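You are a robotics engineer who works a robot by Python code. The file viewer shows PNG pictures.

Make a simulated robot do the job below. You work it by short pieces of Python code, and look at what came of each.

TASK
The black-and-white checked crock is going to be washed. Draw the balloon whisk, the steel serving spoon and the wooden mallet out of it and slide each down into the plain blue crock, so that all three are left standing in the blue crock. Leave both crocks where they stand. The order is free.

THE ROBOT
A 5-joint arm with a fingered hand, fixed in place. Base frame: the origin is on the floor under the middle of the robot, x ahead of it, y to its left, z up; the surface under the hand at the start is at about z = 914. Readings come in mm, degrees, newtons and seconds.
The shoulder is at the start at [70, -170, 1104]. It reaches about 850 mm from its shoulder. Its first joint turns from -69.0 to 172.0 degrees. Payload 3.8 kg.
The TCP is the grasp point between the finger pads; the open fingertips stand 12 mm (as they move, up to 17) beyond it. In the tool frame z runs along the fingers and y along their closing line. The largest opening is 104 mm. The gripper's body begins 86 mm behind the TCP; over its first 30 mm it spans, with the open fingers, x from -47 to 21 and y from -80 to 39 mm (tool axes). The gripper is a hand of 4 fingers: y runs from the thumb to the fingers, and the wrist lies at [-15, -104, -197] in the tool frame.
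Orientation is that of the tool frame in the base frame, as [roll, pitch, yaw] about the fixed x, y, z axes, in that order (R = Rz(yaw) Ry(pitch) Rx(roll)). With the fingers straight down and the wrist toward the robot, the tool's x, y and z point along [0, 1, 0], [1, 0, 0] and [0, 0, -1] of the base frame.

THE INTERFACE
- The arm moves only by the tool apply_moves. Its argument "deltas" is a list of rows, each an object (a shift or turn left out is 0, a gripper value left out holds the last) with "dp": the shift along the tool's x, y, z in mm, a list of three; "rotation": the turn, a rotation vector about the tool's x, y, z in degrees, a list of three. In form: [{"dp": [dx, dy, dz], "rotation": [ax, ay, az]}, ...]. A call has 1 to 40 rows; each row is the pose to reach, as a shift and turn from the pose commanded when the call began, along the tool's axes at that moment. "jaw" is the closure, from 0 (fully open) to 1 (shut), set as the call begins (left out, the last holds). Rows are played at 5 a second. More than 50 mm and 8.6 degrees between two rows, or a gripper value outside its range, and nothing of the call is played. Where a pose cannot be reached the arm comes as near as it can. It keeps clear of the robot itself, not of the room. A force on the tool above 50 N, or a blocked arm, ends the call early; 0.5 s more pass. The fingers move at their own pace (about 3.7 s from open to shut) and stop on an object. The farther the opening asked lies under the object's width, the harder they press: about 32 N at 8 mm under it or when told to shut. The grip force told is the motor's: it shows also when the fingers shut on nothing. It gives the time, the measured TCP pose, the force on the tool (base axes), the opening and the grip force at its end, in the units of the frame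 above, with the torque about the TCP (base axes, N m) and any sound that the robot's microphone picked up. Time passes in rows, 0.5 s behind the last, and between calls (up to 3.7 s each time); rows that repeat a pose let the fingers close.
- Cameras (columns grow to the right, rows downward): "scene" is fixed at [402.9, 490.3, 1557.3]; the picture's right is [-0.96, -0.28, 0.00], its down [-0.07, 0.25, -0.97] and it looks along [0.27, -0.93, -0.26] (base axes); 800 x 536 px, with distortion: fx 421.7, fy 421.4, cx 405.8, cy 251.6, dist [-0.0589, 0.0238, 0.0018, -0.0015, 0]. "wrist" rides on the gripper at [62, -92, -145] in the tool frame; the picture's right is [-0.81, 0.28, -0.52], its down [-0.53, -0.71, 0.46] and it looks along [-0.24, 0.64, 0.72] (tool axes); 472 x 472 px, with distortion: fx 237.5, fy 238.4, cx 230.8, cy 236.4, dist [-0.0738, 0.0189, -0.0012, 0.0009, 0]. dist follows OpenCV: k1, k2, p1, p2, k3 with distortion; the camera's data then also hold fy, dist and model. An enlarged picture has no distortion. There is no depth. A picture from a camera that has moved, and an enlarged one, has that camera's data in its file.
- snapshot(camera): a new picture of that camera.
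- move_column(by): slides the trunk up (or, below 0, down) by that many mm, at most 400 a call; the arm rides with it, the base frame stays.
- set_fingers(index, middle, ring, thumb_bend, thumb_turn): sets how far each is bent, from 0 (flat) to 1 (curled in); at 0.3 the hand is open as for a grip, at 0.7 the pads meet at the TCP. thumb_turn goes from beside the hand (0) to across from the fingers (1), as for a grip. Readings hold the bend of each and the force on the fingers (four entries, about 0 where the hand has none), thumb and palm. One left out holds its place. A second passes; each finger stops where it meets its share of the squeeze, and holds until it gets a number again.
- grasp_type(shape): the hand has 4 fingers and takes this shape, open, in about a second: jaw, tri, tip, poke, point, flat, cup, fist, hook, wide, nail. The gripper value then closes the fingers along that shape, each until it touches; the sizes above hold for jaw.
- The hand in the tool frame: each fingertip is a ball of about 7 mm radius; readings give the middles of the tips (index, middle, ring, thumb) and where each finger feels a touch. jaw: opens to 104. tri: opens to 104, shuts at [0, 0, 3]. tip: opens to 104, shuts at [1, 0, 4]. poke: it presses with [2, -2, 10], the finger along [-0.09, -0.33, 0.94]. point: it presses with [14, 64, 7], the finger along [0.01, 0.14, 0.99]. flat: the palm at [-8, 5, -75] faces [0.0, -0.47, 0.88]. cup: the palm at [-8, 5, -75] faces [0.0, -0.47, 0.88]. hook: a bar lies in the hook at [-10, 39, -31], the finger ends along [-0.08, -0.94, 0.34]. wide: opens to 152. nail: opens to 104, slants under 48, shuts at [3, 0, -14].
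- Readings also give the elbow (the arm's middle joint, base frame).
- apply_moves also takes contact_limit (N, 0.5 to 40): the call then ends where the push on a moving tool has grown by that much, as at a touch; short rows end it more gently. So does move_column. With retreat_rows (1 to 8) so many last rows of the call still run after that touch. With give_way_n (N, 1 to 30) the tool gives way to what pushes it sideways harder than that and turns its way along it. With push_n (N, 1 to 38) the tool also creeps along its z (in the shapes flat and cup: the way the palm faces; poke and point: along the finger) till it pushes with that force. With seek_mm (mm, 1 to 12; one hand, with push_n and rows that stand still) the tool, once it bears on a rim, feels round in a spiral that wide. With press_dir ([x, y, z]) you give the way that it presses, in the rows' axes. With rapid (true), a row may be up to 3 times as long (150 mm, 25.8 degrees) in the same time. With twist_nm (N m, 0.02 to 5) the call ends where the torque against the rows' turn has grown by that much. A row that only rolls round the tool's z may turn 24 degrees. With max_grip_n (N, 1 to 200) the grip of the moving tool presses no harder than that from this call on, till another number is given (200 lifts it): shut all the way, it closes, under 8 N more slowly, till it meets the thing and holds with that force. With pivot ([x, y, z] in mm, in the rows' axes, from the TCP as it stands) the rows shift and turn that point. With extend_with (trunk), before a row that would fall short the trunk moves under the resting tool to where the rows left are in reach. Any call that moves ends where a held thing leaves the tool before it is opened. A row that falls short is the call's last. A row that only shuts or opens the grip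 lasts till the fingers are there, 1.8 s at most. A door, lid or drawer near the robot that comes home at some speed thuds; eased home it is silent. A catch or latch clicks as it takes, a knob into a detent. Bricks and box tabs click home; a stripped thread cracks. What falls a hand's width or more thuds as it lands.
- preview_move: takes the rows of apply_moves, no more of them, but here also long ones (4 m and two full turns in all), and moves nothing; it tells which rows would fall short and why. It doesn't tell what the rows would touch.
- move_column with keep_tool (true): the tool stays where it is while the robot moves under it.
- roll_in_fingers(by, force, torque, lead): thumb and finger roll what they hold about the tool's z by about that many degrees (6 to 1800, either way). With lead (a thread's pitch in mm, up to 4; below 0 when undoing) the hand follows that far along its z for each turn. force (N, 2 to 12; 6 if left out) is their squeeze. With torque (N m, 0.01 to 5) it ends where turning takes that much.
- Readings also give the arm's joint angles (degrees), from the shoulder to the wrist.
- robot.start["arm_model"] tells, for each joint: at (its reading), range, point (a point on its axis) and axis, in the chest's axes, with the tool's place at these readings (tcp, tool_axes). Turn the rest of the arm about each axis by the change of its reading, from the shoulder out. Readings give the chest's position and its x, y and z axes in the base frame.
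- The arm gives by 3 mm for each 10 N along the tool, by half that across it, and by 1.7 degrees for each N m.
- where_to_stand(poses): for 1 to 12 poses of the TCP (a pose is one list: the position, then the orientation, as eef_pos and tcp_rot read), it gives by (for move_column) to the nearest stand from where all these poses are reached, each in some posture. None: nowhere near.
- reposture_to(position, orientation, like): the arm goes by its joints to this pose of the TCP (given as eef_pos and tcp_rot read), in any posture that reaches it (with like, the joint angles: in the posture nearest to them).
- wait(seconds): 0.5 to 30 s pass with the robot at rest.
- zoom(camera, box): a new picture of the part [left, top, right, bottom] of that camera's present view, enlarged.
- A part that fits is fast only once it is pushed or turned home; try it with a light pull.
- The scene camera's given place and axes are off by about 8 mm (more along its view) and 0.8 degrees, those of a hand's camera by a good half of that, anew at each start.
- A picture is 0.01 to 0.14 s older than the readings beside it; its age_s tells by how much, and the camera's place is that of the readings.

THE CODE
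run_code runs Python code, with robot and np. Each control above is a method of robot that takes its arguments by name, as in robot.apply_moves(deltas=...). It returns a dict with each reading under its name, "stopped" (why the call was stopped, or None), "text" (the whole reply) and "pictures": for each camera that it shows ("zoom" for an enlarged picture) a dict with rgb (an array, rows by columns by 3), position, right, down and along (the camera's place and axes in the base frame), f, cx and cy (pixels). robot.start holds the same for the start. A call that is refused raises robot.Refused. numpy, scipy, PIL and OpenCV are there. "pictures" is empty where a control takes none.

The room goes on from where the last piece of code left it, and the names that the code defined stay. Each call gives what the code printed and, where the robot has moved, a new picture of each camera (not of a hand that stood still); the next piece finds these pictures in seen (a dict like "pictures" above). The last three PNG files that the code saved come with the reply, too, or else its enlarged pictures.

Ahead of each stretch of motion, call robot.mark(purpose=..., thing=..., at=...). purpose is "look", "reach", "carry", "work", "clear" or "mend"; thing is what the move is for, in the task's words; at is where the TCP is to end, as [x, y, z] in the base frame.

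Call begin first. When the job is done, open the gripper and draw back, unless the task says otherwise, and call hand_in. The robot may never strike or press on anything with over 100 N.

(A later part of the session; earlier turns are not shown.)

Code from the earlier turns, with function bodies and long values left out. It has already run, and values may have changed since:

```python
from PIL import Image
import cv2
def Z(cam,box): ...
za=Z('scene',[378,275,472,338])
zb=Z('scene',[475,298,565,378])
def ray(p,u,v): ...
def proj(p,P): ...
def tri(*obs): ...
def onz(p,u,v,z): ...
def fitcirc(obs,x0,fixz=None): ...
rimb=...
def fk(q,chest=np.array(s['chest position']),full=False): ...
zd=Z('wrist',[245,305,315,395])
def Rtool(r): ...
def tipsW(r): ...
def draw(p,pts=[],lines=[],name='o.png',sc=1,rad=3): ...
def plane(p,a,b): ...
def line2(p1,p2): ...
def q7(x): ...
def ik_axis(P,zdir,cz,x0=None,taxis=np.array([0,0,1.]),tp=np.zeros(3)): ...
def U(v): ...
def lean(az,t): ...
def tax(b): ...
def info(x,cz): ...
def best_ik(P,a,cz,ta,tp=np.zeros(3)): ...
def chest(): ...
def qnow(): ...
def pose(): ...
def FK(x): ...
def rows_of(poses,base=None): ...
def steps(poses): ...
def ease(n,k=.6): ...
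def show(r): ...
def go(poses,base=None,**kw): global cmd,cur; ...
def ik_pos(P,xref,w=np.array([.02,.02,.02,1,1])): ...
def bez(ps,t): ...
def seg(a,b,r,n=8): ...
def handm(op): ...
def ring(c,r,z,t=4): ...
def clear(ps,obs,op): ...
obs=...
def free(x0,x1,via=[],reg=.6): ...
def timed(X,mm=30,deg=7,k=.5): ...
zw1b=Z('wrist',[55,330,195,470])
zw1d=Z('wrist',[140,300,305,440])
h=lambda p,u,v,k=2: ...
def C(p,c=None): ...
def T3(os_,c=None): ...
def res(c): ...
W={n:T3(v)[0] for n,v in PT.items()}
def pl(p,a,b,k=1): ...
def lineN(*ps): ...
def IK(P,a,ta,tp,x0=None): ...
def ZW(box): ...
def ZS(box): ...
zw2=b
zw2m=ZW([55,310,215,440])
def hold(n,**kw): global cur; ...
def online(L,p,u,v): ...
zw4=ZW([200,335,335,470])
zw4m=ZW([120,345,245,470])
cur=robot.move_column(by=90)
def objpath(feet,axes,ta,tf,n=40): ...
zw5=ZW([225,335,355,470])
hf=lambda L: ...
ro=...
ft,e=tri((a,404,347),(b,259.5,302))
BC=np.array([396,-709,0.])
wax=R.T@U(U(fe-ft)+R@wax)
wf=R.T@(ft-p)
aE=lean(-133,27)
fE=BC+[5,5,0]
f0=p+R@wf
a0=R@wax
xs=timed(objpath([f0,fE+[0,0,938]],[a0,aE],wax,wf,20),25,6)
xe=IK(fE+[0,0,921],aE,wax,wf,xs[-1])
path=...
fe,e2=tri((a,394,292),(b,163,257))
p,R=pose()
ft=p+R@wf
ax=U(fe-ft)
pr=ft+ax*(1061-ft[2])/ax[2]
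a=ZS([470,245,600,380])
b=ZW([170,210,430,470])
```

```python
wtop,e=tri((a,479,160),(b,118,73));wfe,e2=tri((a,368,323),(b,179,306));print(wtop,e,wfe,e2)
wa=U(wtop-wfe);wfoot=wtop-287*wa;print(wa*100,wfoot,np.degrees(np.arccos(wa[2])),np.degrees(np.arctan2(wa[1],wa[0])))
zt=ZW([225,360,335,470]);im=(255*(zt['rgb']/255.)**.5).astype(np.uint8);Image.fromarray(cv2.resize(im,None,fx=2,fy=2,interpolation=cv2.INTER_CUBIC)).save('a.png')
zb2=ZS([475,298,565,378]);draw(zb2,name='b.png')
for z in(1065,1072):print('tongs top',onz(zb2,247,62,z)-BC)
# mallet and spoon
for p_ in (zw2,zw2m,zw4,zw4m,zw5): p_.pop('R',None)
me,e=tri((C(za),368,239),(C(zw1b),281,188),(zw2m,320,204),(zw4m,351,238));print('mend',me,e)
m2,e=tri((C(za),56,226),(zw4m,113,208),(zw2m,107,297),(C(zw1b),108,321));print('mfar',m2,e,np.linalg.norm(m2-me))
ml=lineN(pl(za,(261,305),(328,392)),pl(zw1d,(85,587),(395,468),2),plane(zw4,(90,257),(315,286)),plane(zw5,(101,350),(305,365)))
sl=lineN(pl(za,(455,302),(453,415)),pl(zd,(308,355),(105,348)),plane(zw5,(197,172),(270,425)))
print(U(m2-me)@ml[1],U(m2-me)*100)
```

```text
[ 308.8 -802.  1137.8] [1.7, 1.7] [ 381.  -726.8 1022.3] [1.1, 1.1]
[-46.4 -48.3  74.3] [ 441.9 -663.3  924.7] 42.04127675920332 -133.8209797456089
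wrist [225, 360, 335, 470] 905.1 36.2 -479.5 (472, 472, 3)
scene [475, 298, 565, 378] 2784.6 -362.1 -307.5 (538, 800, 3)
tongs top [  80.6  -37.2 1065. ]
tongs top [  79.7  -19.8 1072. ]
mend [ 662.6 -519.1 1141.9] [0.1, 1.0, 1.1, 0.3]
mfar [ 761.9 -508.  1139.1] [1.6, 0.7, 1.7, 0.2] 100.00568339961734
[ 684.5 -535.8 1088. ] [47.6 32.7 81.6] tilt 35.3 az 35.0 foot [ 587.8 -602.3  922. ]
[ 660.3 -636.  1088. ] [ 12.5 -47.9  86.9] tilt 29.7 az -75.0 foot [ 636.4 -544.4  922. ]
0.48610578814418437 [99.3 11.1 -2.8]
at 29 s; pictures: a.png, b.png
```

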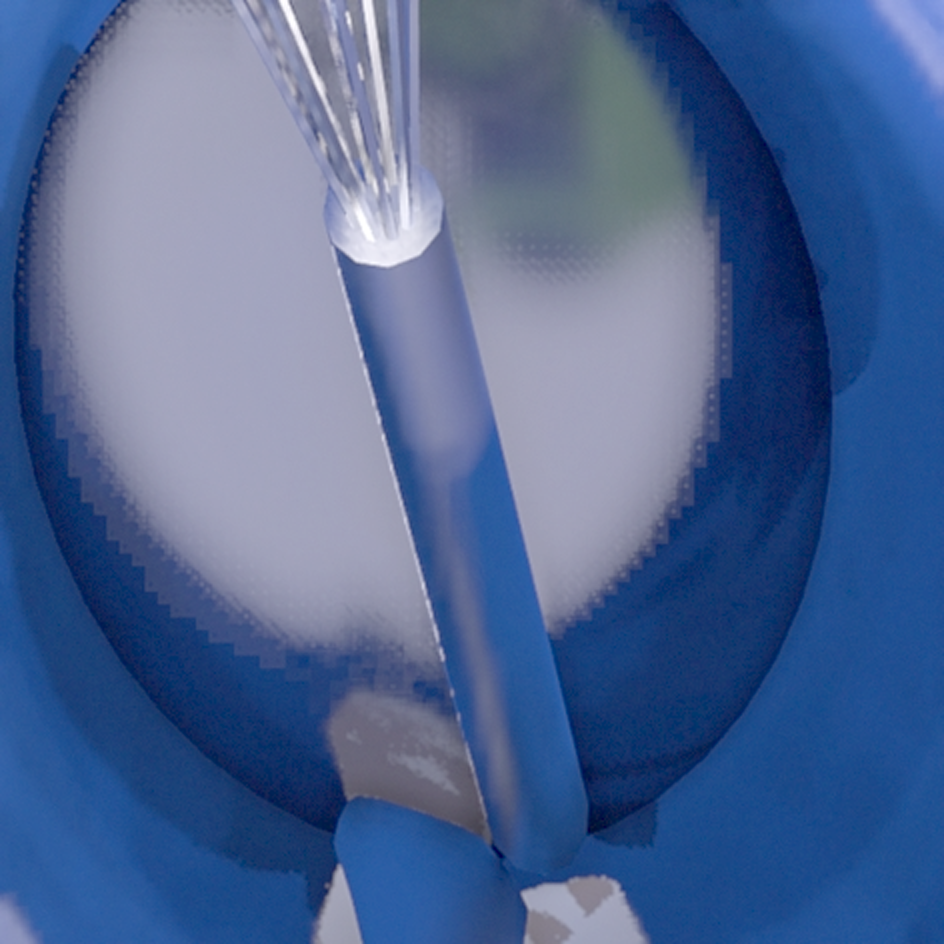

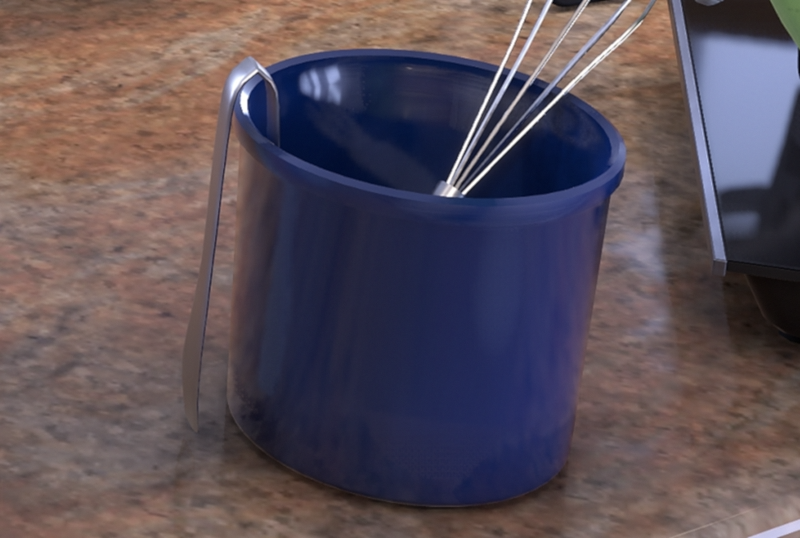

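```python
stip=(W['stipL']+W['stipR'])/2;sneck=(W['sneckL']+W['sneckR'])/2;sa=U(stip-sneck)
sw=W['stipL']-W['stipR']+W['sneckL']-W['sneckR'];sw=U(sw-sa*(sw@sa));sn=np.cross(sa,sw);print(sa*100,sw*100,sn*100)
sP=sneck+48*sa-4*sn;cz=chest()[2]
for c in (cz,1140):
  for be in (40,45,50,60,70,80):
    x,e,T=best_ik(sP,sa,c,tax(be),np.array([-3,0,2.]));print(c,be,round(e,1),'mis',np.degrees(np.arccos(-T[:,1]@sn)).round(),info(x,c))
print('spoon place')
for az in (-90,-70,-50,60,80,100):
    aa=lean(az,43);x,e,T=best_ik(BC+[0,0,922]-66*lean(az,90)+229*aa,aa,cz,tax(47));print(az,round(e),info(x,cz))
mh=U(m2-me);mP=(me+m2)/2;ma=ml[1]
print('mallet grasp')
G={}
for pit in (10,20,30,40,50):
    ta=np.array([np.cos(np.radians(pit)),0,np.sin(np.radians(pit))])
    x,e,T=best_ik(mP,mh,cz,ta,np.array([-5,0,0.]));G[pit]=T.T@ma;print(pit,round(e,1),info(x,cz),G[pit]*100)
for pit in (30,45):
  ta=G[30] if pit==30 else U(G[40]+G[50])
  for az in (-90,-70,-50,60,80,100,120,140):
    aa=lean(az,43);x,e,T=best_ik(BC+[0,0,925]-64*lean(az,90)+268*aa,aa,cz,ta);print(pit,az,round(e),info(x,cz))
```

```text
[ 10.9 -46.   88.1] [97.1 23.7  0.4] [-21.1  85.5  47.3]
1192.4 40 29.1 mis 16.0 q[ 97.  42.  10. -71.  69.] elbow[ 314. -398. 1253.] wrist[ 521. -590. 1299.] y[ -5. -92. -40.] z[ 62.  28. -73.]
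1192.4 45 19.0 mis 18.0 q[ 97.  42.  10. -70.  73.] elbow[ 315. -398. 1252.] wrist[ 522. -589. 1296.] y[ -9. -90. -42.] z[ 66.  26. -70.]
1192.4 50 8.8 mis 20.0 q[ 96.  42.  10. -68.  77.] elbow[ 316. -398. 1250.] wrist[ 523. -589. 1293.] y[-13. -89. -43.] z[ 70.  23. -68.]
1192.4 60 0.0 mis 30.0 q[ 81.  41.  35. -77.  95.] elbow[ 326. -393. 1180.] wrist[ 534. -558. 1284.] y[-30. -86. -41.] z[ 77.   4. -64.]
1192.4 70 0.0 mis 34.0 q[ 69.  42.  51. -78. 108.] elbow[ 316. -396. 1130.] wrist[ 529. -531. 1262.] y[-36. -84. -40.] z[ 83. -10. -54.]
1192.4 80 0.0 mis 34.0 q[ 60.  43.  61. -75. 119.] elbow[ 299. -401. 1093.] wrist[ 519. -513. 1234.] y[-36. -84. -40.] z[ 89. -19. -41.]
1140 40 36.4 mis 13.0 q[102.  43.  11. -74.  66.] elbow[ 308. -399. 1221.] wrist[ 507. -591. 1290.] y[  1. -92. -39.] z[ 64.  31. -71.]
1140 45 26.2 mis 15.0 q[102.  42.  11. -72.  70.] elbow[ 308. -399. 1220.] wrist[ 508. -591. 1287.] y[ -3. -91. -41.] z[ 68.  28. -68.]
1140 50 15.8 mis 16.0 q[101.  42.  11. -71.  74.] elbow[ 309. -399. 1219.] wrist[ 509. -590. 1285.] y[ -7. -90. -43.] z[ 72.  25. -64.]
1140 60 0.0 mis 24.0 q[ 91.  42.  27. -76.  88.] elbow[ 323. -395. 1173.] wrist[ 520. -571. 1279.] y[-21. -88. -43.] z[ 79.  11. -61.]
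1140 70 0.0 mis 30.0 q[ 77.  42.  47. -80. 102.] elbow[ 322. -396. 1112.] wrist[ 520. -539. 1260.] y[-31. -86. -41.] z[ 85.  -6. -52.]
1140 80 0.0 mis 32.0 q[ 67.  43.  59. -77. 114.] elbow[ 310. -401. 1072.] wrist[ 514. -518. 1233.] y[-33. -85. -40.] z[ 90. -17. -40.]
spoon place
-90 15 q[101.  68.  10. -83.  70.] elbow[ 191. -483. 1246.] wrist[ 294. -746. 1284.] y[-43. -68. -59.] z[ 68.  19. -71.]
-70 34 q[ 94.  64.  16. -86.  64.] elbow[ 217. -474. 1231.] wrist[ 338. -726. 1289.] y[-38. -79. -48.] z[ 55.  22. -81.]
-50 39 q[ 87.  60.  23. -88.  57.] elbow[ 238. -465. 1215.] wrist[ 376. -703. 1290.] y[-28. -89. -36.] z[ 41.  23. -88.]
60 0 q[ -12.   89.  113. -100.  128.] elbow[  97. -509. 1181.] wrist[ 364. -424. 1128.] y[-21. -71.  67.] z[ 44. -68. -58.]
80 0 q[ -32.  101.  116. -113.  169.] elbow[ 128. -503. 1231.] wrist[ 345. -407. 1074.] y[-50. -60.  63.] z[ 55. -78. -31.]
100 38 q[ -23.   94.  117. -115.  172.] elbow[ 105. -508. 1201.] wrist[ 347. -406. 1091.] y[-65. -62.  44.] z[ 56. -78. -27.]
mallet grasp
10 63.2 q[ 91.  31.  27. -90.  57.] elbow[ 359. -346. 1226.] wrist[ 586. -484. 1329.] y[ 22. -91. -34.] z[ 32.  40. -86.] [ 77.5 -47.4 -41.8]
20 38.7 q[ 91.  31.  26. -87.  61.] elbow[ 359. -345. 1225.] wrist[ 586. -484. 1328.] y[ 18. -92. -34.] z[ 40.  38. -83.] [ 78.9 -49.5 -36.4]
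30 14.6 q[ 91.  31.  26. -84.  67.] elbow[ 360. -345. 1225.] wrist[ 588. -483. 1326.] y[ 13. -93. -34.] z[ 48.  36. -80.] [ 79.6 -52.3 -30.5]
40 0.0 q[ 76.  31.  50. -85.  72.] elbow[ 358. -346. 1153.] wrist[ 575. -452. 1305.] y[ 10. -98. -18.] z[ 60.  21. -77.] [ 86.6 -41.7 -27.6]
50 0.0 q[ 62.  33.  70. -78.  78.] elbow[ 334. -355. 1086.] wrist[ 547. -425. 1262.] y[ 11. -99.   2.] z[ 74.   7. -66.] [ 95.3 -25.6 -16.5]
30 -90 20 q[105.  68.  11. -85. 113.] elbow[ 186. -484. 1254.] wrist[ 284. -747. 1303.] y[-54. -15. -83.] z[ 84. -19. -51.]
30 -70 40 q[ 97.  64.  16. -87. 108.] elbow[ 216. -474. 1240.] wrist[ 333. -725. 1306.] y[-62. -30. -73.] z[ 78. -13. -61.]
30 -50 46 q[ 90.  60.  23. -90. 101.] elbow[ 239. -463. 1223.] wrist[ 375. -699. 1306.] y[-63. -48. -61.] z[ 72.  -6. -69.]
30 60 0 q[  -6.   85.  117. -102.  165.] elbow[  96. -508. 1160.] wrist[ 361. -405. 1143.] y[-56. -80.  20.] z[ 75. -60. -29.]
30 80 0 q[ 105.   53.    9. -114.  -23.] elbow[ 259. -441. 1273.] wrist[ 420. -668. 1331.] y[ 76. -26. -60.] z[-45.  46. -76.]
30 100 18 q[ 109.   56.    4. -115.  -40.] elbow[ 237. -452. 1282.] wrist[ 389. -690. 1325.] y[ 85.  -2. -53.] z[-49.  38. -79.]
30 120 23 q[ 114.   61.    2. -115.  -54.] elbow[ 205. -468. 1286.] wrist[ 337. -718. 1323.] y[ 91.  14. -40.] z[-42.  33. -84.]
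30 140 30 q[ 117.   66.    2. -115.  -68.] elbow[ 179. -480. 1282.] wrist[ 290. -739. 1317.] y[ 92.  26. -28.] z[-35.  25. -90.]
45 -90 0 q[ 89.  65.  24. -88. 117.] elbow[ 211. -478. 1220.] wrist[ 325. -725. 1306.] y[-68. -24. -69.] z[ 73. -32. -60.]
45 -70 14 q[ 96.  64.  16. -81.  99.] elbow[ 216. -474. 1238.] wrist[ 334. -726. 1300.] y[-58. -47. -66.] z[ 79. -12. -60.]
45 -50 20 q[ 90.  60.  22. -83.  92.] elbow[ 238. -464. 1223.] wrist[ 375. -701. 1302.] y[-56. -63. -54.] z[ 73.  -5. -69.]
45 60 18 q[ -19.   97.  117. -100.  172.] elbow[ 110. -507. 1220.] wrist[ 358. -405. 1124.] y[-49. -78.  38.] z[ 75. -60. -27.]
45 80 25 q[ 111.   54.    2. -113.  -29.] elbow[ 243. -446. 1290.] wrist[ 405. -677. 1330.] y[ 82. -12. -56.] z[-45.  46. -77.]
45 100 24 q[ 111.   57.    2. -115.  -47.] elbow[ 232. -454. 1287.] wrist[ 384. -692. 1325.] y[ 87.   9. -49.] z[-49.  34. -80.]
45 120 43 q[ 113.   61.    2. -115.  -62.] elbow[ 210. -466. 1284.] wrist[ 346. -714. 1320.] y[ 89.  25. -38.] z[-44.  24. -87.]
45 140 64 q[ 113.   64.    2. -115.  -79.] elbow[ 193. -475. 1278.] wrist[ 315. -731. 1308.] y[ 85.  42. -31.] z[-39.  12. -91.]
at 29 s; pictures: none, as the robot has not moved
```

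```python
def chord(af,ar,rf,rr,zf): 
    f=BC+rf*lean(af,90)+[0,0,zf];r=BC+rr*lean(ar,90)+[0,0,1061];return f,U(r-f)
def sph(f,a,prof):
    sv=np.arange(0,prof[-1][0]+1,4.);return np.c_[f+sv[:,None]*a,np.interp(sv,[p[0] for p in prof],[p[1] for p in prof])]
def gap(A,B_): return (np.linalg.norm(A[:,None,:3]-B_[None,:,:3],axis=2)-A[:,3:4]-B_[None,:,3]).min()
WP=[(0,9),(134,9),(140,8),(245,25),(262,24)];SP=[(0,7),(60,6),(182,5),(200,11),(260,11)];MP=[(0,8),(268,8)]
WS=sph(wfoot,wa,WP);TG=np.array(seg(BC+[55,25,930],BC+[76,5,1070],12,20))
S_=[(af,ar,sph(*chord(af,ar,66,72,922),SP)) for ar in range(-110,-45,5) for af in range(ar+135,ar+230,5)]
M_=[(af,ar,sph(*chord(af,ar,63,68,925),MP)) for ar in range(45,95,5) for af in range(ar-225,ar-130,5)]
S_=[t for t in S_ if gap(t[2],WS)>1 and gap(t[2],TG)>10];M_=[t for t in M_ if gap(t[2],WS)>1 and gap(t[2],TG)>15]
out=sorted([(abs(s_[0]-s_[1]-180)+1.5*abs(m_[0]-m_[1]+180),s_[:2],m_[:2],round(gap(s_[2],m_[2]),1),round(gap(s_[2],WS),1),round(gap(m_[2],WS),1)) for s_ in S_ for m_ in M_ if gap(s_[2],m_[2])>1])
for o_ in out[:25]: print(o_)
bowl=[np.r_[sneck+u*sa+v*sw*25*np.sqrt(max(0,1-((u-48)/50)**2))-sn*8*(1-v*v)*max(0,1-((u-48)/48)**2),2] for u in np.linspace(0,91,12) for v in np.linspace(-1,1,7)]
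obs.update(whisk=WS,spoon=bowl,tongs=TG,mallet=seg(me+15*mh,m2-15*mh,23))
sax=tax(58);st=np.array([-4,0,2.])
xg,e,Tg=best_ik(sP,sa,cz,sax,st);xp=IK(sP-65*Tg[:,2],sa,sax,st,xg);print(e,info(xg,cz),'\n',info(xp,cz))
p,R=FK(qnow())
xs=timed(free(qnow(),xp,[p-110*R[:,2],FK(xp)[0]-70*Tg[:,2]]),30,7);path=[FK(x) for x in xs]
print(len(xs),steps(path),clear(path,obs,83),clear(path,obs,62))
print(clear([FK(x) for x in free(xp,xg)[::6]+[xg]],obs,62))
```

```text
(95.0, (150, -65), (-95, 45), np.float64(17.4), np.float64(1.3), np.float64(2.5))
(95.0, (150, -65), (-90, 50), np.float64(18.8), np.float64(1.3), np.float64(2.1))
(95.0, (150, -65), (-85, 55), np.float64(20.1), np.float64(1.3), np.float64(1.6))
(95.0, (155, -60), (-95, 45), np.float64(16.0), np.float64(1.8), np.float64(2.5))
(95.0, (155, -60), (-90, 50), np.float64(17.4), np.float64(1.8), np.float64(2.1))
(95.0, (155, -60), (-85, 55), np.float64(18.8), np.float64(1.8), np.float64(1.6))
(95.0, (160, -55), (-95, 45), np.float64(14.5), np.float64(2.2), np.float64(2.5))
(95.0, (160, -55), (-90, 50), np.float64(16.0), np.float64(2.2), np.float64(2.1))
(95.0, (160, -55), (-85, 55), np.float64(17.4), np.float64(2.2), np.float64(1.6))
(95.0, (165, -50), (-95, 45), np.float64(13.0), np.float64(2.7), np.float64(2.5))
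(95.0, (165, -50), (-90, 50), np.float64(14.5), np.float64(2.7), np.float64(2.1))
(95.0, (165, -50), (-85, 55), np.float64(16.0), np.float64(2.7), np.float64(1.6))
(100.0, (140, -80), (-95, 45), np.float64(23.1), np.float64(1.5), np.float64(2.5))
(100.0, (140, -80), (-90, 50), np.float64(24.4), np.float64(1.5), np.float64(2.1))
(100.0, (140, -80), (-85, 55), np.float64(25.7), np.float64(1.5), np.float64(1.6))
(100.0, (145, -75), (-95, 45), np.float64(21.7), np.float64(1.9), np.float64(2.5))
(100.0, (145, -75), (-90, 50), np.float64(23.1), np.float64(1.9), np.float64(2.1))
(100.0, (145, -75), (-85, 55), np.float64(24.4), np.float64(1.9), np.float64(1.6))
(100.0, (150, -70), (-95, 45), np.float64(20.2), np.float64(2.6), np.float64(2.5))
(100.0, (150, -70), (-90, 50), np.float64(21.7), np.float64(2.6), np.float64(2.1))
(100.0, (150, -70), (-85, 55), np.float64(23.1), np.float64(2.6), np.float64(1.6))
(100.0, (155, -65), (-95, 45), np.float64(18.8), np.float64(3.1), np.float64(2.5))
(100.0, (155, -65), (-90, 50), np.float64(20.2), np.float64(3.1), np.float64(2.1))
(100.0, (155, -65), (-85, 55), np.float64(21.7), np.float64(3.1), np.float64(1.6))
(100.0, (160, -60), (-95, 45), np.float64(17.2), np.float64(3.7), np.float64(2.5))
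4.2808144369123985e-06 q[ 84.  41.  29. -76.  91.] elbow[ 326. -394. 1196.] wrist[ 533. -566. 1288.] y[-27. -87. -42.] z[ 75.   8. -65.] 
 q[ 80.  45.  46. -91.  93.] elbow[ 313. -408. 1181.] wrist[ 497. -561. 1335.] y[-35. -85. -40.] z[ 73.   2. -68.]
17 (np.float64(29.231720475373535), np.float64(5.131666265149603)) {'whisk': (11, 0), 'mallet': (79, 16), 'spoon': (47, 16), 'chk': (68, 16), 'blue': (72, 0), 'tongs': (76, 11)} {'whisk': (2, 0), 'mallet': (87, 16), 'spoon': (38, 16), 'chk': (62, 16), 'blue': (68, 0), 'tongs': (81, 11)}
{'whisk': (205, 0), 'mallet': (63, 10), 'spoon': (19, 10), 'chk': (25, 10), 'blue': (112, 0), 'tongs': (100, 0)}
at 29 s; pictures: none, as the robot has not moved
```

```python
p,R=FK(qnow())
X=free(qnow(),xp,[p-110*R[:,2],FK(xp)[0]-60*Tg[:,2]])+free(xp,xg)[1:]
xs=timed(X,30,7,.7);path=[FK(x) for x in xs]
print(len(xs),steps(path),clear(path,obs,73))
robot.mark(purpose='reach',thing='steel serving spoon',at=path[-1][0].tolist())
go(path,jaw=0.3)
a=ZS([385,255,565,385]);b=ZW([150,190,330,370])
```

```text
22 (np.float64(28.537384017328577), np.float64(4.583763812948989)) {'whisk': (6, 0), 'mallet': (58, 21), 'spoon': (23, 21), 'chk': (30, 21), 'blue': (67, 0), 'tongs': (75, 12)}
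stopped None
time 34.1
eef_pos [663.1, -649.1, 1125.8]
tcp_rot [-147.3, -39.3, -39.5]
wrist_force [0.3, 0.4, 0.2]
ft_torque [0.0, 0.03, 0.02]
opening 72.5
grip_force 0.0
finger forces [0.1, 0.0, 0.0, 0.1, 0.1, 0.0]
fingertips [[6.2, 42.6, 4.4], [-11.1, 43.5, 3.5], [-28.2, 44.0, 0.4], [-0.1, -43.7, 2.9]]
joint angles [83.8, 41.3, 0.0, 29.8, 0.0, -75.8, 91.2]
chest position [0.7, -0.5, 1192.4]
joints allow a turn about the tool's z of [0.0, 0.0]
err [-0.1 -1.3  0.5] [-0.1  0.  -0.4]
scene [385, 255, 565, 385] 1721.7 112.7 -13.9 (538, 800, 3)
wrist [150, 190, 330, 370] 602.2 211.7 120.4 (472, 472, 3)
at 34 s; pictures: scene, wrist, 061_zoom.png, 062_zoom.png
```

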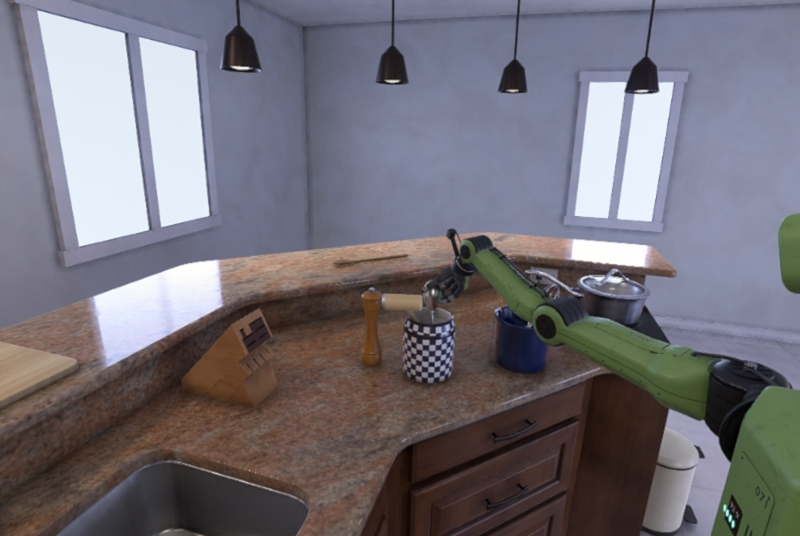

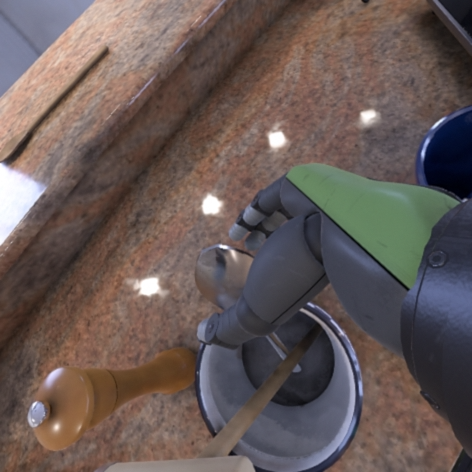

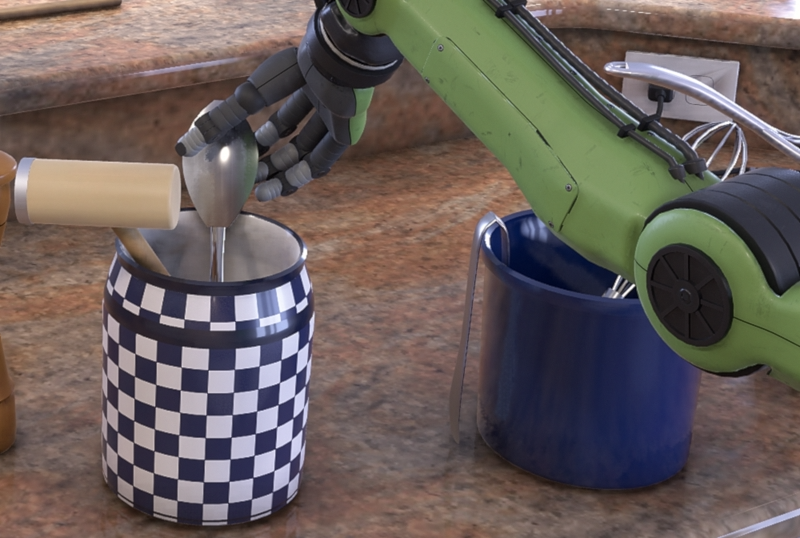

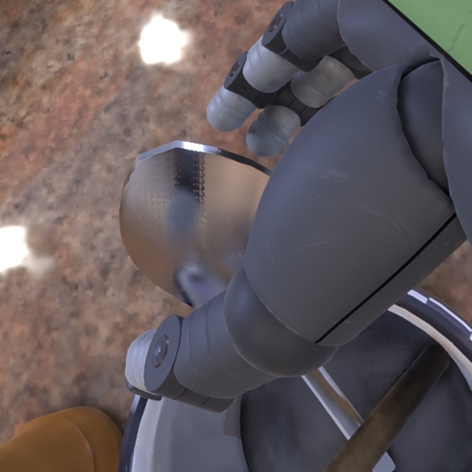

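```python
print(proj(b,W['stipL']),proj(b,W['stipR']))
zw6=ZW([245,305,355,415]);print('mallet foot',online(ml,b,440,353))
hold(1,jaw=1.0,max_grip_n=18)
a=ZS([390,262,490,329]);b=ZW([150,200,350,400])
```

```text
[[131.5 155.5]] [[170.6 135.2]]
wrist [245, 305, 355, 415] 939.2 -51.4 -272.2 (472, 472, 3)
mallet foot [ 594.7 -597.6  933.8]
stopped None
time 37.4
eef_pos [664.4, -647.5, 1126.3]
tcp_rot [-147.2, -39.4, -39.4]
wrist_force [-1.0, 2.8, 1.4]
ft_torque [0.01, -0.07, 0.03]
opening 2.3
grip_force 18.4
finger forces [8.1, 0.2, 2.9, 0.0, 14.7, 0.1]
fingertips [[2.9, 2.0, 2.9], [-10.8, 2.7, 0.7], [-27.9, 1.6, -0.2], [-0.1, -12.8, 2.1]]
joint angles [84.0, 41.3, 0.0, 29.7, 0.0, -75.7, 91.2]
chest position [1.3, 1.0, 1193.1]
mean force [0.06, 0.62, 0.43]
touch [[5.2, -1.9, 2.1], [-10.6, -3.9, -0.2], [-28.2, -3.1, -2.0], [-0.6, -8.4, 5.0]]
joints allow a turn about the tool's z of [0.0, 0.0]
scene [390, 262, 490, 329] 3358.9 126.1 -82.3 (538, 800, 3)
wrist [150, 200, 350, 400] 535.1 190.3 84.5 (472, 472, 3)
at 37 s; pictures: scene, wrist, 064_zoom.png, 066_zoom.png, 067_zoom.png
```

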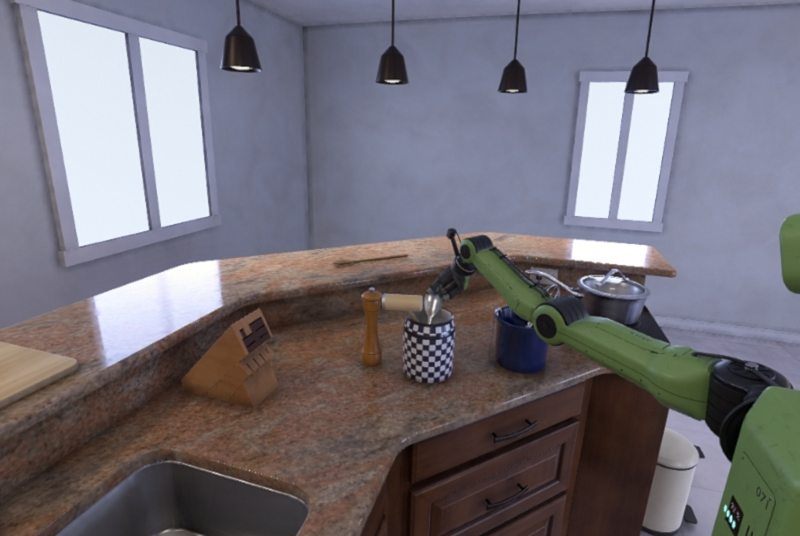

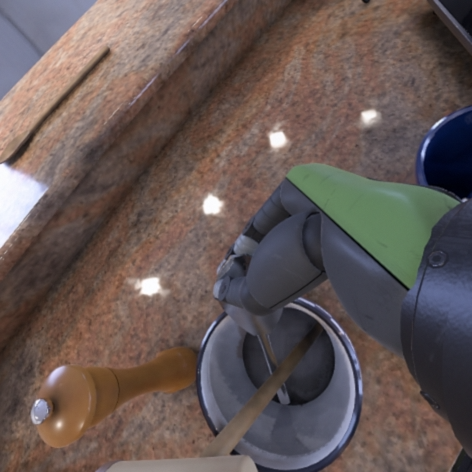

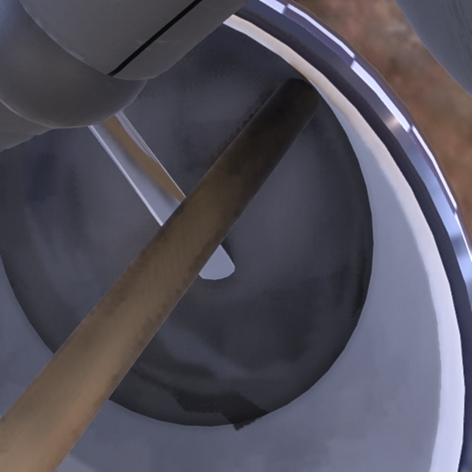

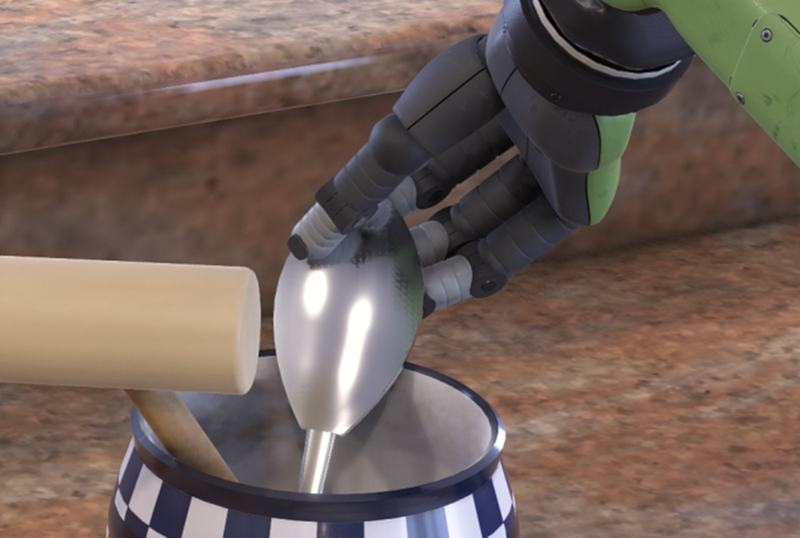

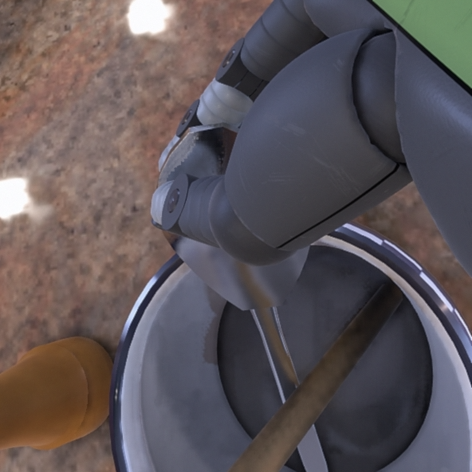

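```python
c=ZW([225,305,345,425])
nk,e=tri((a,321,431),(b,263,308));print('neck',nk,e)
print('old foot',onz(zw6,217,277,921),np.linalg.norm(onz(zw6,217,277,921)-sneck))
sl=lineN(plane(a,(321,431),(310,490)),plane(b,(263,308),(316,470)))
w=dict(seen['wrist']);w['R']=Rtool(cur);w=C(w)
for z in (921,935,950):f=onz(w,285,404,z);print(f,np.linalg.norm(f-nk),np.linalg.norm(f[:2]-[650,-571]))
```

```text
wrist [225, 305, 345, 425] 860.9 28.5 -249.5 (472, 472, 3)
neck [ 654.8 -602.4 1071.2] [1.2, 1.2]
old foot [ 638.9 -545.7  921. ] 177.4300426115756
[ 671.4 -713.  1088. ] [  4.1 -79.1  61. ] tilt 52.4 az -87.0 foot [ 660.2 -497.5  922. ]
[ 662.6 -506.6  921. ] 178.3635292471893 65.60109164429832
[ 660.8 -510.4  935. ] 164.53634997426508 61.5798538561503
[ 658.9 -514.4  950. ] 149.88525120955524 57.293161980167106
at 37 s; pictures: 069_zoom.png
```

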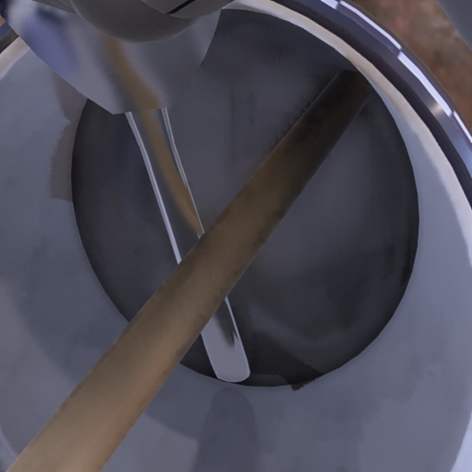

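```python
p,R=pose();sf0=np.array([662.5,-507,922]);a0=U(nk-sf0);sax=R.T@a0;sf=R.T@(sf0-p);print(sax*100,sf)
mfoot=ml[0]+ml[1]*(926-1088)/ml[1][2];MS=sph(mfoot,ml[1],MP);RIM=np.array(ring([649.5,-570],62,1086,4))
p,R=FK(qnow());f0=p+R@sf
xs=timed(objpath([f0,f0+a0*60+[0,-15,0],[645,-605,995],[635,-595,1075]],[a0,a0,lean(-95,14),lean(-100,12)],sax,sf),14,5);path=[FK(x) for x in xs]
print(len(xs),steps(path))
for x,(p,R) in list(zip(xs,path))[::2]+[(xs[-1],path[-1])]:
    S=sph(p+R@sf,R@sax,[(0,3),(178,3)]);print(p+R@sf,round(gap(S,MS)),round(gap(S,RIM)),x.round())
for af,ar in((140,-80),(150,-70),(130,-90)):
    f,aa=chord(af,ar,66,72,922);x,e,T=best_ik(f,aa,cz,sax,sf);print(af,ar,round(e),np.degrees(np.arccos(aa[2])).round(),info(x,cz),clear([FK(x)],{'w':WS,'b':obs['blue'],'t':TG},40))
```

```text
[ 77.2  12.6 -62.3] [-199.7  -35.9  142.5]
19 (np.float64(13.367342818251327), np.float64(2.8416176008817344))
[ 661.4 -511.6  927.5] 3 21 [ 86.  42.  27. -74.  90.]
[ 660.4 -523.4  939.2] 4 9 [ 91.  42.  20. -69.  85.]
[ 658.5 -537.9  952.7] 5 7 [ 98.  43.  10. -62.  78.]
[ 655.4 -554.9  968.8] 6 8 [101.  44.   9. -60.  73.]
[ 651.6 -571.1  986. ] 7 9 [ 97.  44.  21. -66.  74.]
[ 647.1 -584.2 1005.2] 8 11 [ 94.  43.  30. -70.  72.]
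[ 642.9 -592.3 1025.2] 18 14 [ 93.  43.  36. -73.  70.]
[ 639.4 -595.8 1044.8] 30 17 [ 94.  43.  39. -74.  68.]
[ 636.7 -596.1 1062. ] 39 20 [ 95.  43.  39. -75.  66.]
[ 635. -595. 1075.] 46 23 [ 97.  42.  39. -76.  64.]
[ 635. -595. 1075.] 46 23 [ 97.  42.  39. -76.  64.]
140 -80 27 43.0 q[ 93.  64.  20. -83.  55.] elbow[ 218. -474. 1229.] wrist[ 336. -722. 1306.] y[-27. -90. -33.] z[ 51.  16. -85.] {'w': (17, 0), 'b': (19, 0), 't': (66, 0)}
150 -70 29 43.0 q[ 90.  62.  23. -84.  51.] elbow[ 229. -469. 1222.] wrist[ 357. -709. 1307.] y[-20. -94. -27.] z[ 44.  16. -88.] {'w': (33, 0), 'b': (20, 0), 't': (51, 0)}
130 -90 22 43.0 q[ 96.  66.  17. -82.  59.] elbow[ 205. -479. 1236.] wrist[ 315. -734. 1302.] y[-33. -86. -40.] z[ 58.  15. -80.] {'w': (7, 0), 'b': (19, 0), 't': (81, 0)}
at 37 s; pictures: none, as the robot has not moved
```

```python
xs=timed(objpath([f0,[672,-548,968],[674,-588,995],[660,-588,1035]],[a0,lean(-105,30),lean(-115,18),lean(-120,14)],sax,sf),14,5);path=[FK(x) for x in xs]
print(len(xs),steps(path))
for x,(p,R) in list(zip(xs,path))[::2]+[(xs[-1],path[-1])]:
    S=sph(p+R@sf,R@sax,[(0,3),(178,3)]);print(p+R@sf,round(gap(S,MS)),round(gap(S,RIM)),x.round())
for c_ in (1193,1290):
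  for az in (-80,-65,-50):
    for tl in (30,34,38,42):
        aa=lean(az,tl);r_=BC+72*lean(az-15,90)+[0,0,1061];f=r_-aa*139/aa[2]
        x,e,T=best_ik(f,aa,c_,sax,sf);print(c_,az,tl,round(e),x.round(),round(gap(sph(f,aa,SP),WS)),end=' | ')
    print()
for c_ in (1193,1290):
  for pit in (30,35,40):
    ta=np.array([np.cos(np.radians(pit)),0,np.sin(np.radians(pit))])
    x,e,T=best_ik(mP,mh,c_,ta,np.array([-5,0,0.]));g=T.T@ma;print(c_,pit,round(e,1),info(x,c_),g*100)
    f,aa=chord(-85,55,63,68,925)
    for c2 in (1150,1193,1290):
        x,e,T=best_ik(f+264*aa,aa,c2,g);print('    ',c2,round(e),x.round())
```

```text
15 (np.float64(12.811942487369645), np.float64(2.4360346925476684))
[ 662.7 -511.6  927.7] 3 21 [ 84.  42.  30. -75.  91.]
[ 665.4 -523.6  940.3] 4 12 [ 85.  42.  31. -75.  90.]
[ 668.1 -539.3  956. ] 8 14 [ 85.  43.  35. -75.  89.]
[ 669.8 -556.1  973.4] 12 15 [ 84.  43.  39. -76.  88.]
[ 669.6 -571.2  991.1] 17 17 [ 82.  43.  45. -76.  86.]
[ 667.4 -581.8 1008.4] 19 19 [ 82.  44.  49. -77.  83.]
[ 663.6 -586.9 1023.7] 19 22 [ 82.  44.  53. -78.  81.]
[ 660. -588. 1035.] 20 25 [ 82.  43.  55. -79.  80.]
[ 660. -588. 1035.] 20 25 [ 82.  43.  55. -79.  80.]
1193 -80 30 1 [ 97.  66.  17. -73.  60.] 13 | 1193 -80 34 7 [ 97.  67.  16. -75.  61.] 9 | 1193 -80 38 12 [ 98.  67.  15. -77.  61.] 4 | 1193 -80 42 16 [ 98.  67.  14. -79.  62.] -1 | 
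1193 -65 30 9 [ 94.  64.  20. -74.  56.] 16 | 1193 -65 34 15 [ 94.  64.  20. -77.  56.] 11 | 1193 -65 38 20 [ 94.  64.  19. -79.  56.] 6 | 1193 -65 42 25 [ 94.  64.  19. -81.  57.] 1 | 
1193 -50 30 12 [ 92.  61.  22. -75.  51.] 17 | 1193 -50 34 18 [ 91.  61.  23. -77.  51.] 12 | 1193 -50 38 24 [ 91.  61.  23. -80.  51.] 7 | 1193 -50 42 28 [ 90.  61.  23. -83.  50.] 2 | 
1290 -80 30 0 [ 70.  64.  25. -75.  85.] 13 | 1290 -80 34 2 [ 86.  65.   8. -65.  71.] 9 | 1290 -80 38 7 [ 86.  65.   7. -67.  72.] 4 | 1290 -80 42 12 [ 87.  65.   6. -69.  72.] -1 | 
1290 -65 30 2 [ 83.  63.  12. -64.  66.] 16 | 1290 -65 34 8 [ 83.  63.  12. -66.  66.] 11 | 1290 -65 38 14 [ 83.  62.  12. -68.  66.] 6 | 1290 -65 42 18 [ 83.  62.  11. -71.  66.] 1 | 
1290 -50 30 3 [ 81.  60.  15. -64.  61.] 17 | 1290 -50 34 10 [ 80.  60.  15. -66.  60.] 12 | 1290 -50 38 15 [ 80.  60.  16. -69.  60.] 7 | 1290 -50 42 20 [ 80.  60.  16. -71.  60.] 2 | 
1193 30 14.5 q[ 91.  31.  26. -84.  67.] elbow[ 360. -345. 1225.] wrist[ 588. -483. 1326.] y[ 13. -93. -34.] z[ 48.  36. -80.] [ 79.6 -52.3 -30.5]
     1150 0 [ 113.   53.    7. -107.   -8.]
     1193 3 [ 110.   53.    2. -103.  -11.]
     1290 28 [  96.   51.    2. -101.  -19.]
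1193 35 2.7 q[ 90.  31.  26. -82.  70.] elbow[ 360. -345. 1225.] wrist[ 588. -483. 1324.] y[ 10. -93. -35.] z[ 52.  35. -78.] [ 79.6 -54.  -27.3]
     1150 0 [ 114.   53.    5. -106.   -6.]
     1193 6 [ 110.   53.    2. -104.   -9.]
     1290 31 [  96.   51.    2. -101.  -17.]
1193 40 0.0 q[ 76.  31.  50. -85.  73.] elbow[ 358. -346. 1153.] wrist[ 575. -451. 1305.] y[ 10. -98. -18.] z[ 60.  20. -77.] [ 86.6 -41.6 -27.6]
     1150 10 [ 117.   54.    2. -105.  -13.]
     1193 21 [ 111.   53.    2. -105.  -17.]
     1290 46 [  97.   50.    2. -103.  -26.]
1290 30 0.0 q[ 78.  30.  31. -79.  69.] elbow[ 362. -341. 1259.] wrist[ 605. -472. 1332.] y[ 10. -95. -28.] z[ 45.  29. -84.] [ 78.1 -49.5 -38.1]
     1150 0 [ 109.   52.   12. -110.  -13.]
     1193 0 [ 107.   52.    6. -105.  -16.]
     1290 19 [  96.   50.    2. -100.  -23.]
1290 35 0.0 q[ 66.  31.  51. -80.  73.] elbow[ 348. -343. 1199.] wrist[ 587. -446. 1313.] y[ 11. -98. -15.] z[ 53.  18. -83.] [ 84.7 -39.  -36.2]
     1150 0 [ 117.   53.    2. -104.  -17.]
     1193 11 [ 111.   53.    2. -104.  -21.]
     1290 33 [-25.  91. 115. -90. 172.]
1290 40 0.0 q[ 59.  32.  61. -77.  77.] elbow[ 333. -347. 1167.] wrist[ 572. -434. 1295.] y[ 11. -99.  -6.] z[ 61.  12. -78.] [ 89.4 -32.6 -30.9]
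     1150 16 [ 118.   54.    2. -105.  -19.]
     1193 28 [ 111.   53.    2. -105.  -23.]
     1290 47 [-27.  93. 115. -89. 172.]
at 37 s; pictures: none, as the robot has not moved
```

```python
robot.mark(purpose='carry',thing='steel serving spoon',at=(path[-1][0]+[0,0,90]).tolist())
go(path,contact_limit=6)
a=ZS([375,235,505,335]);b=ZW([190,290,370,470])
p,R=pose();print(p+R@sf,proj(b,p+R@sf),proj(b,p+R@(sf+178*sax)),proj(a,p+R@(sf+178*sax)))
```

```text
stopped None
time 44.1
eef_pos [643.0, -648.6, 1274.7]
tcp_rot [-170.1, -56.2, -14.9]
wrist_force [0.3, -0.8, -0.9]
ft_torque [-0.06, -0.04, 0.03]
opening 0.1
grip_force 17.8
finger forces [11.0, 2.3, 2.2, 0.0, 15.7, 0.1]
fingertips [[2.9, 2.0, 3.6], [-10.4, -0.5, 0.5], [-26.9, 0.1, 0.3], [-0.2, -11.9, 3.3]]
joint angles [82.0, 43.6, 0.0, 54.7, 0.0, -78.8, 79.3]
chest position [1.0, -1.4, 1193.1]
touch [[5.3, -2.7, 4.4], [-10.1, -5.4, 0.4], [-26.8, -4.7, -1.0], [-0.3, -7.7, 3.7]]
joints allow a turn about the tool's z of [0.0, 0.0]
err [-0.9 -2.5 -0.8] [-0.1  0.1 -0.1]
scene [375, 235, 505, 335] 2255.1 215.3 89.3 (538, 800, 3)
wrist [190, 290, 370, 470] 569.6 109.4 -129.2 (472, 472, 3)
[ 658.8 -590.9 1034.1] [[245.  286.7]] [[185.9 107.8]] [[399.4 182.6]]
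at 44 s; pictures: scene, wrist, 071_zoom.png, 072_zoom.png
```

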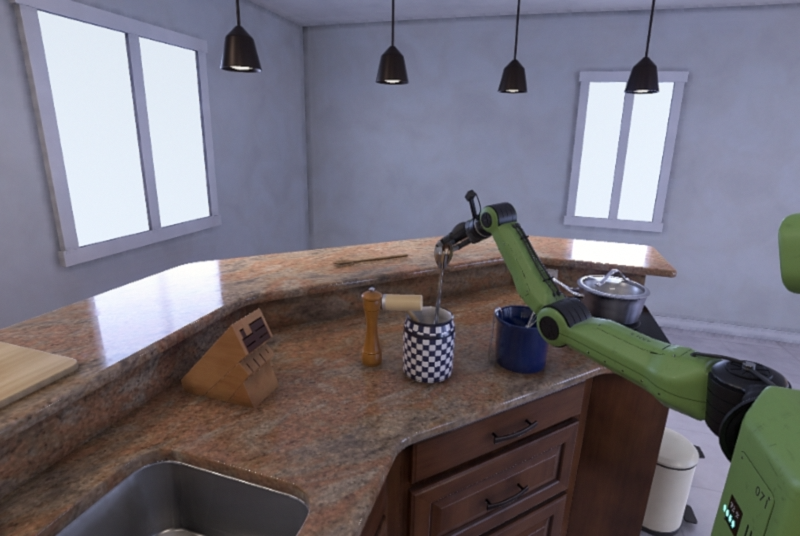

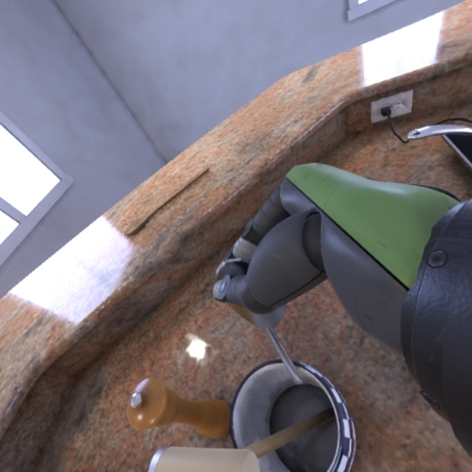

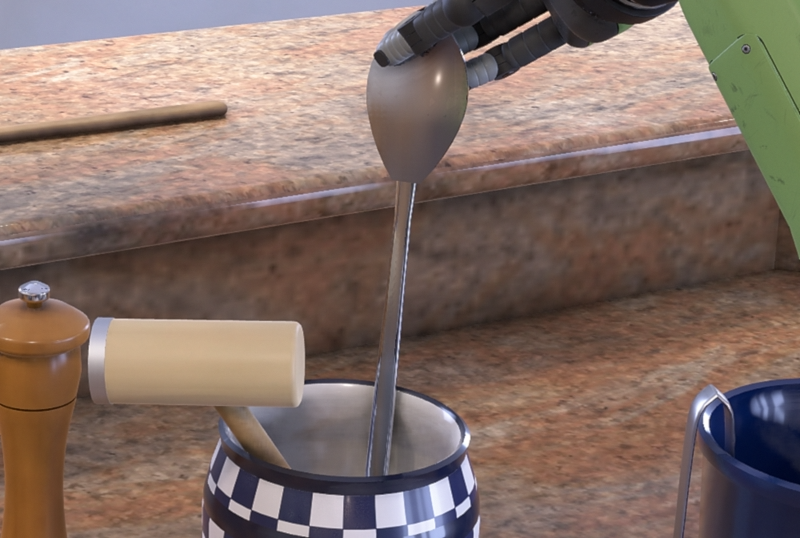

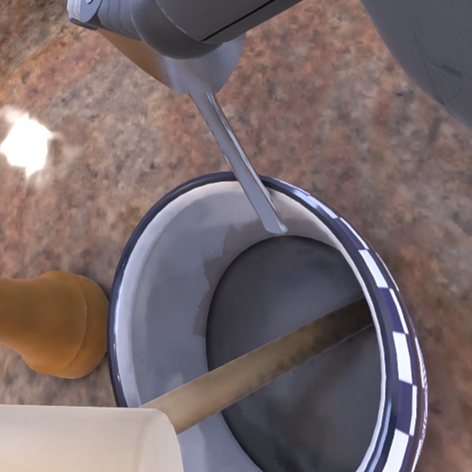

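```python
def ondist(p,u,v,P,L):
    o,d=ray(p,u,v);t=(P-o)@d;return o+d*(t+np.sqrt(L*L-np.linalg.norm(P-o-t*d)**2))
nk,e=tri((a,406,182),(b,202,93));ft=ondist(b,279,231,nk,178);a0=U(nk-ft);print(nk,e,ft,a0*100,proj(a,ft+a0*20))
p,R=pose();sax=R.T@a0;sf=R.T@(ft-p);print(sax*100,sf)
print('rim gap',gap(sph(ft,a0,[(0,3),(178,3)]),RIM),'foot r',np.linalg.norm(ft[:2]-[649.5,-570]))
for c_ in (1193,1280):
  for az in (-95,-80,-65):
    for tl in (26,30,34,38):
        aa=lean(az,tl);r_=BC+72*lean(az-10,90)+[0,0,1061];f=r_-aa*139/aa[2]
        x,e,T=best_ik(f,aa,c_,sax,sf);print(c_,az,tl,round(e),x.round(),round(gap(sph(f,aa,SP),WS)),end=' | ')
    print()
  for az in (60,90,120,150,180):
        aa=lean(az,41);r_=BC+72*lean(az,90)+[0,0,1061];f=r_-aa*139/aa[2]
        x,e,T=best_ik(f,aa,c_,sax,sf);print(c_,az,round(e),info(x,c_))
```

```text
[ 633.7 -633.8 1205.2] [1.6, 1.6] [ 640.5 -619.5 1027.9] [-3.8 -8.  99.6] [[381.7 464.8]]
[ 81.9  -1.1 -57.4] [-210.6   -4.8  131.9]
rim gap 0.49561123023549847 foot r 50.3503029910778
1193 -95 26 0 [ 74.  68.  40. -90.  97.] 11 | 1193 -95 30 0 [ 81.  67.  32. -87.  92.] 10 | 1193 -95 34 0 [ 90.  68.  23. -83.  85.] 7 | 1193 -95 38 2 [101.  69.  12. -77.  76.] 2 | 
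1193 -80 26 0 [ 88.  66.  26. -79.  76.] 19 | 1193 -80 30 5 [ 96.  66.  18. -76.  70.] 14 | 1193 -80 34 10 [ 97.  67.  17. -78.  71.] 9 | 1193 -80 38 15 [ 97.  67.  16. -80.  71.] 3 | 
1193 -65 26 6 [ 94.  64.  21. -75.  65.] 21 | 1193 -65 30 12 [ 94.  64.  21. -77.  65.] 15 | 1193 -65 34 18 [ 94.  64.  20. -79.  66.] 10 | 1193 -65 38 24 [ 94.  64.  20. -81.  66.] 4 | 
1193 60 0 q[-12.  92. 114. -96. 136.] elbow[ 100. -509. 1198.] wrist[ 365. -422. 1141.] y[-24. -73.  64.] z[ 56. -64. -52.]
1193 90 23 q[ -25.  101.  116. -112.  172.] elbow[ 123. -503. 1238.] wrist[ 358. -407. 1109.] y[-58. -63.  52.] z[ 62. -75. -22.]
1193 120 55 q[  -1.   86.  110. -115.  172.] elbow[  98. -508. 1170.] wrist[ 374. -439. 1167.] y[-84. -54.  10.] z[ 52. -84. -15.]
1193 150 67 q[  15.   76.  100. -115.  172.] elbow[ 119. -499. 1120.] wrist[ 392. -477. 1199.] y[-89. -40. -22.] z[ 44. -87. -20.]
1193 180 50 q[  68.   69.   39. -115.  159.] elbow[ 193. -486. 1176.] wrist[ 330. -709. 1290.] y[-73.  43. -54.] z[ 20. -61. -76.]
1280 -95 26 0 [ 61.  65.  38. -88. 111.] 11 | 1280 -95 30 0 [ 67.  65.  30. -85. 106.] 10 | 1280 -95 34 0 [ 74.  66.  22. -80. 100.] 7 | 1280 -95 38 0 [ 86.  67.   8. -71.  90.] 2 | 
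1280 -80 26 0 [ 67.  64.  31. -80.  98.] 19 | 1280 -80 30 0 [ 80.  64.  17. -72.  86.] 14 | 1280 -80 34 5 [ 87.  65.   9. -68.  80.] 9 | 1280 -80 38 10 [ 87.  65.   8. -70.  80.] 3 | 
1280 -65 26 0 [ 75.  62.  24. -72.  83.] 21 | 1280 -65 30 5 [ 84.  63.  14. -68.  75.] 15 | 1280 -65 34 11 [ 84.  63.  13. -70.  75.] 10 | 1280 -65 38 17 [ 84.  63.  13. -72.  75.] 4 | 
1280 60 0 q[-30.  97. 111. -88. 151.] elbow[ 114. -507. 1300.] wrist[ 349. -433. 1156.] y[-11. -78.  62.] z[ 58. -56. -59.]
1280 90 42 q[-35. 102. 111. -96. 172.] elbow[ 133. -502. 1320.] wrist[ 349. -429. 1148.] y[-34. -74.  57.] z[ 66. -63. -41.]
1280 120 76 q[  -7.   82.  105. -106.  172.] elbow[  93. -505. 1228.] wrist[ 373. -462. 1202.] y[-79. -60.  12.] z[ 56. -79. -26.]
1280 150 74 q[  21.   68.   87. -115.  172.] elbow[ 144. -483. 1170.] wrist[ 412. -525. 1256.] y[-93. -19. -31.] z[ 30. -88. -37.]
1280 180 33 q[  69.   66.   26. -115.  172.] elbow[ 211. -479. 1257.] wrist[ 349. -723. 1305.] y[-62.  67. -41.] z[  1. -52. -86.]
at 44 s; pictures: none, as the robot has not moved
```

```python
zw7=b
cur=robot.move_column(by=90);show(cur)
a=ZS([375,200,505,335]);b=ZW([190,290,370,470])
p,R=pose();print(p+R@sf,proj(b,p+R@sf),proj(b,p+R@(sf+178*sax)),proj(a,p+R@sf),proj(a,p+R@(sf+178*sax)))
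c=ZS([475,270,575,375])
```

```text
stopped None
time 45.7
eef_pos [643.0, -646.9, 1364.1]
tcp_rot [-170.1, -56.2, -14.9]
wrist_force [-0.4, 0.2, -0.8]
ft_torque [0.04, -0.01, 0.02]
opening 0.1
grip_force 17.8
finger forces [11.1, 2.5, 3.0, 0.0, 17.3, 0.0]
fingertips [[8.4, 2.4, 4.3], [-10.4, -0.5, 0.5], [-27.4, 1.2, 0.4], [-0.5, -13.3, 3.6]]
joint angles [82.0, 43.6, 0.0, 54.8, 0.0, -78.9, 79.3]
chest position [0.6, -1.2, 1281.9]
touch [[6.4, -3.3, 3.1], [-11.3, -4.2, -0.5], [-27.8, -3.7, 0.2], [-0.9, -8.6, 3.2]]
scene [375, 200, 505, 335] 1670.1 263.3 205.6 (538, 800, 3)
wrist [190, 290, 370, 470] 569.6 109.4 -129.2 (472, 472, 3)
[ 640.5 -617.8 1117.3] [[279.8 232.1]] [[198.5  95.5]] [[387.9 396.6]] [[411.  154.1]]
scene [475, 270, 575, 375] 2127.8 -208.3 -93.0 (538, 800, 3)
at 46 s; pictures: scene, wrist, 075_zoom.png, 076_zoom.png, 077_zoom.png
```

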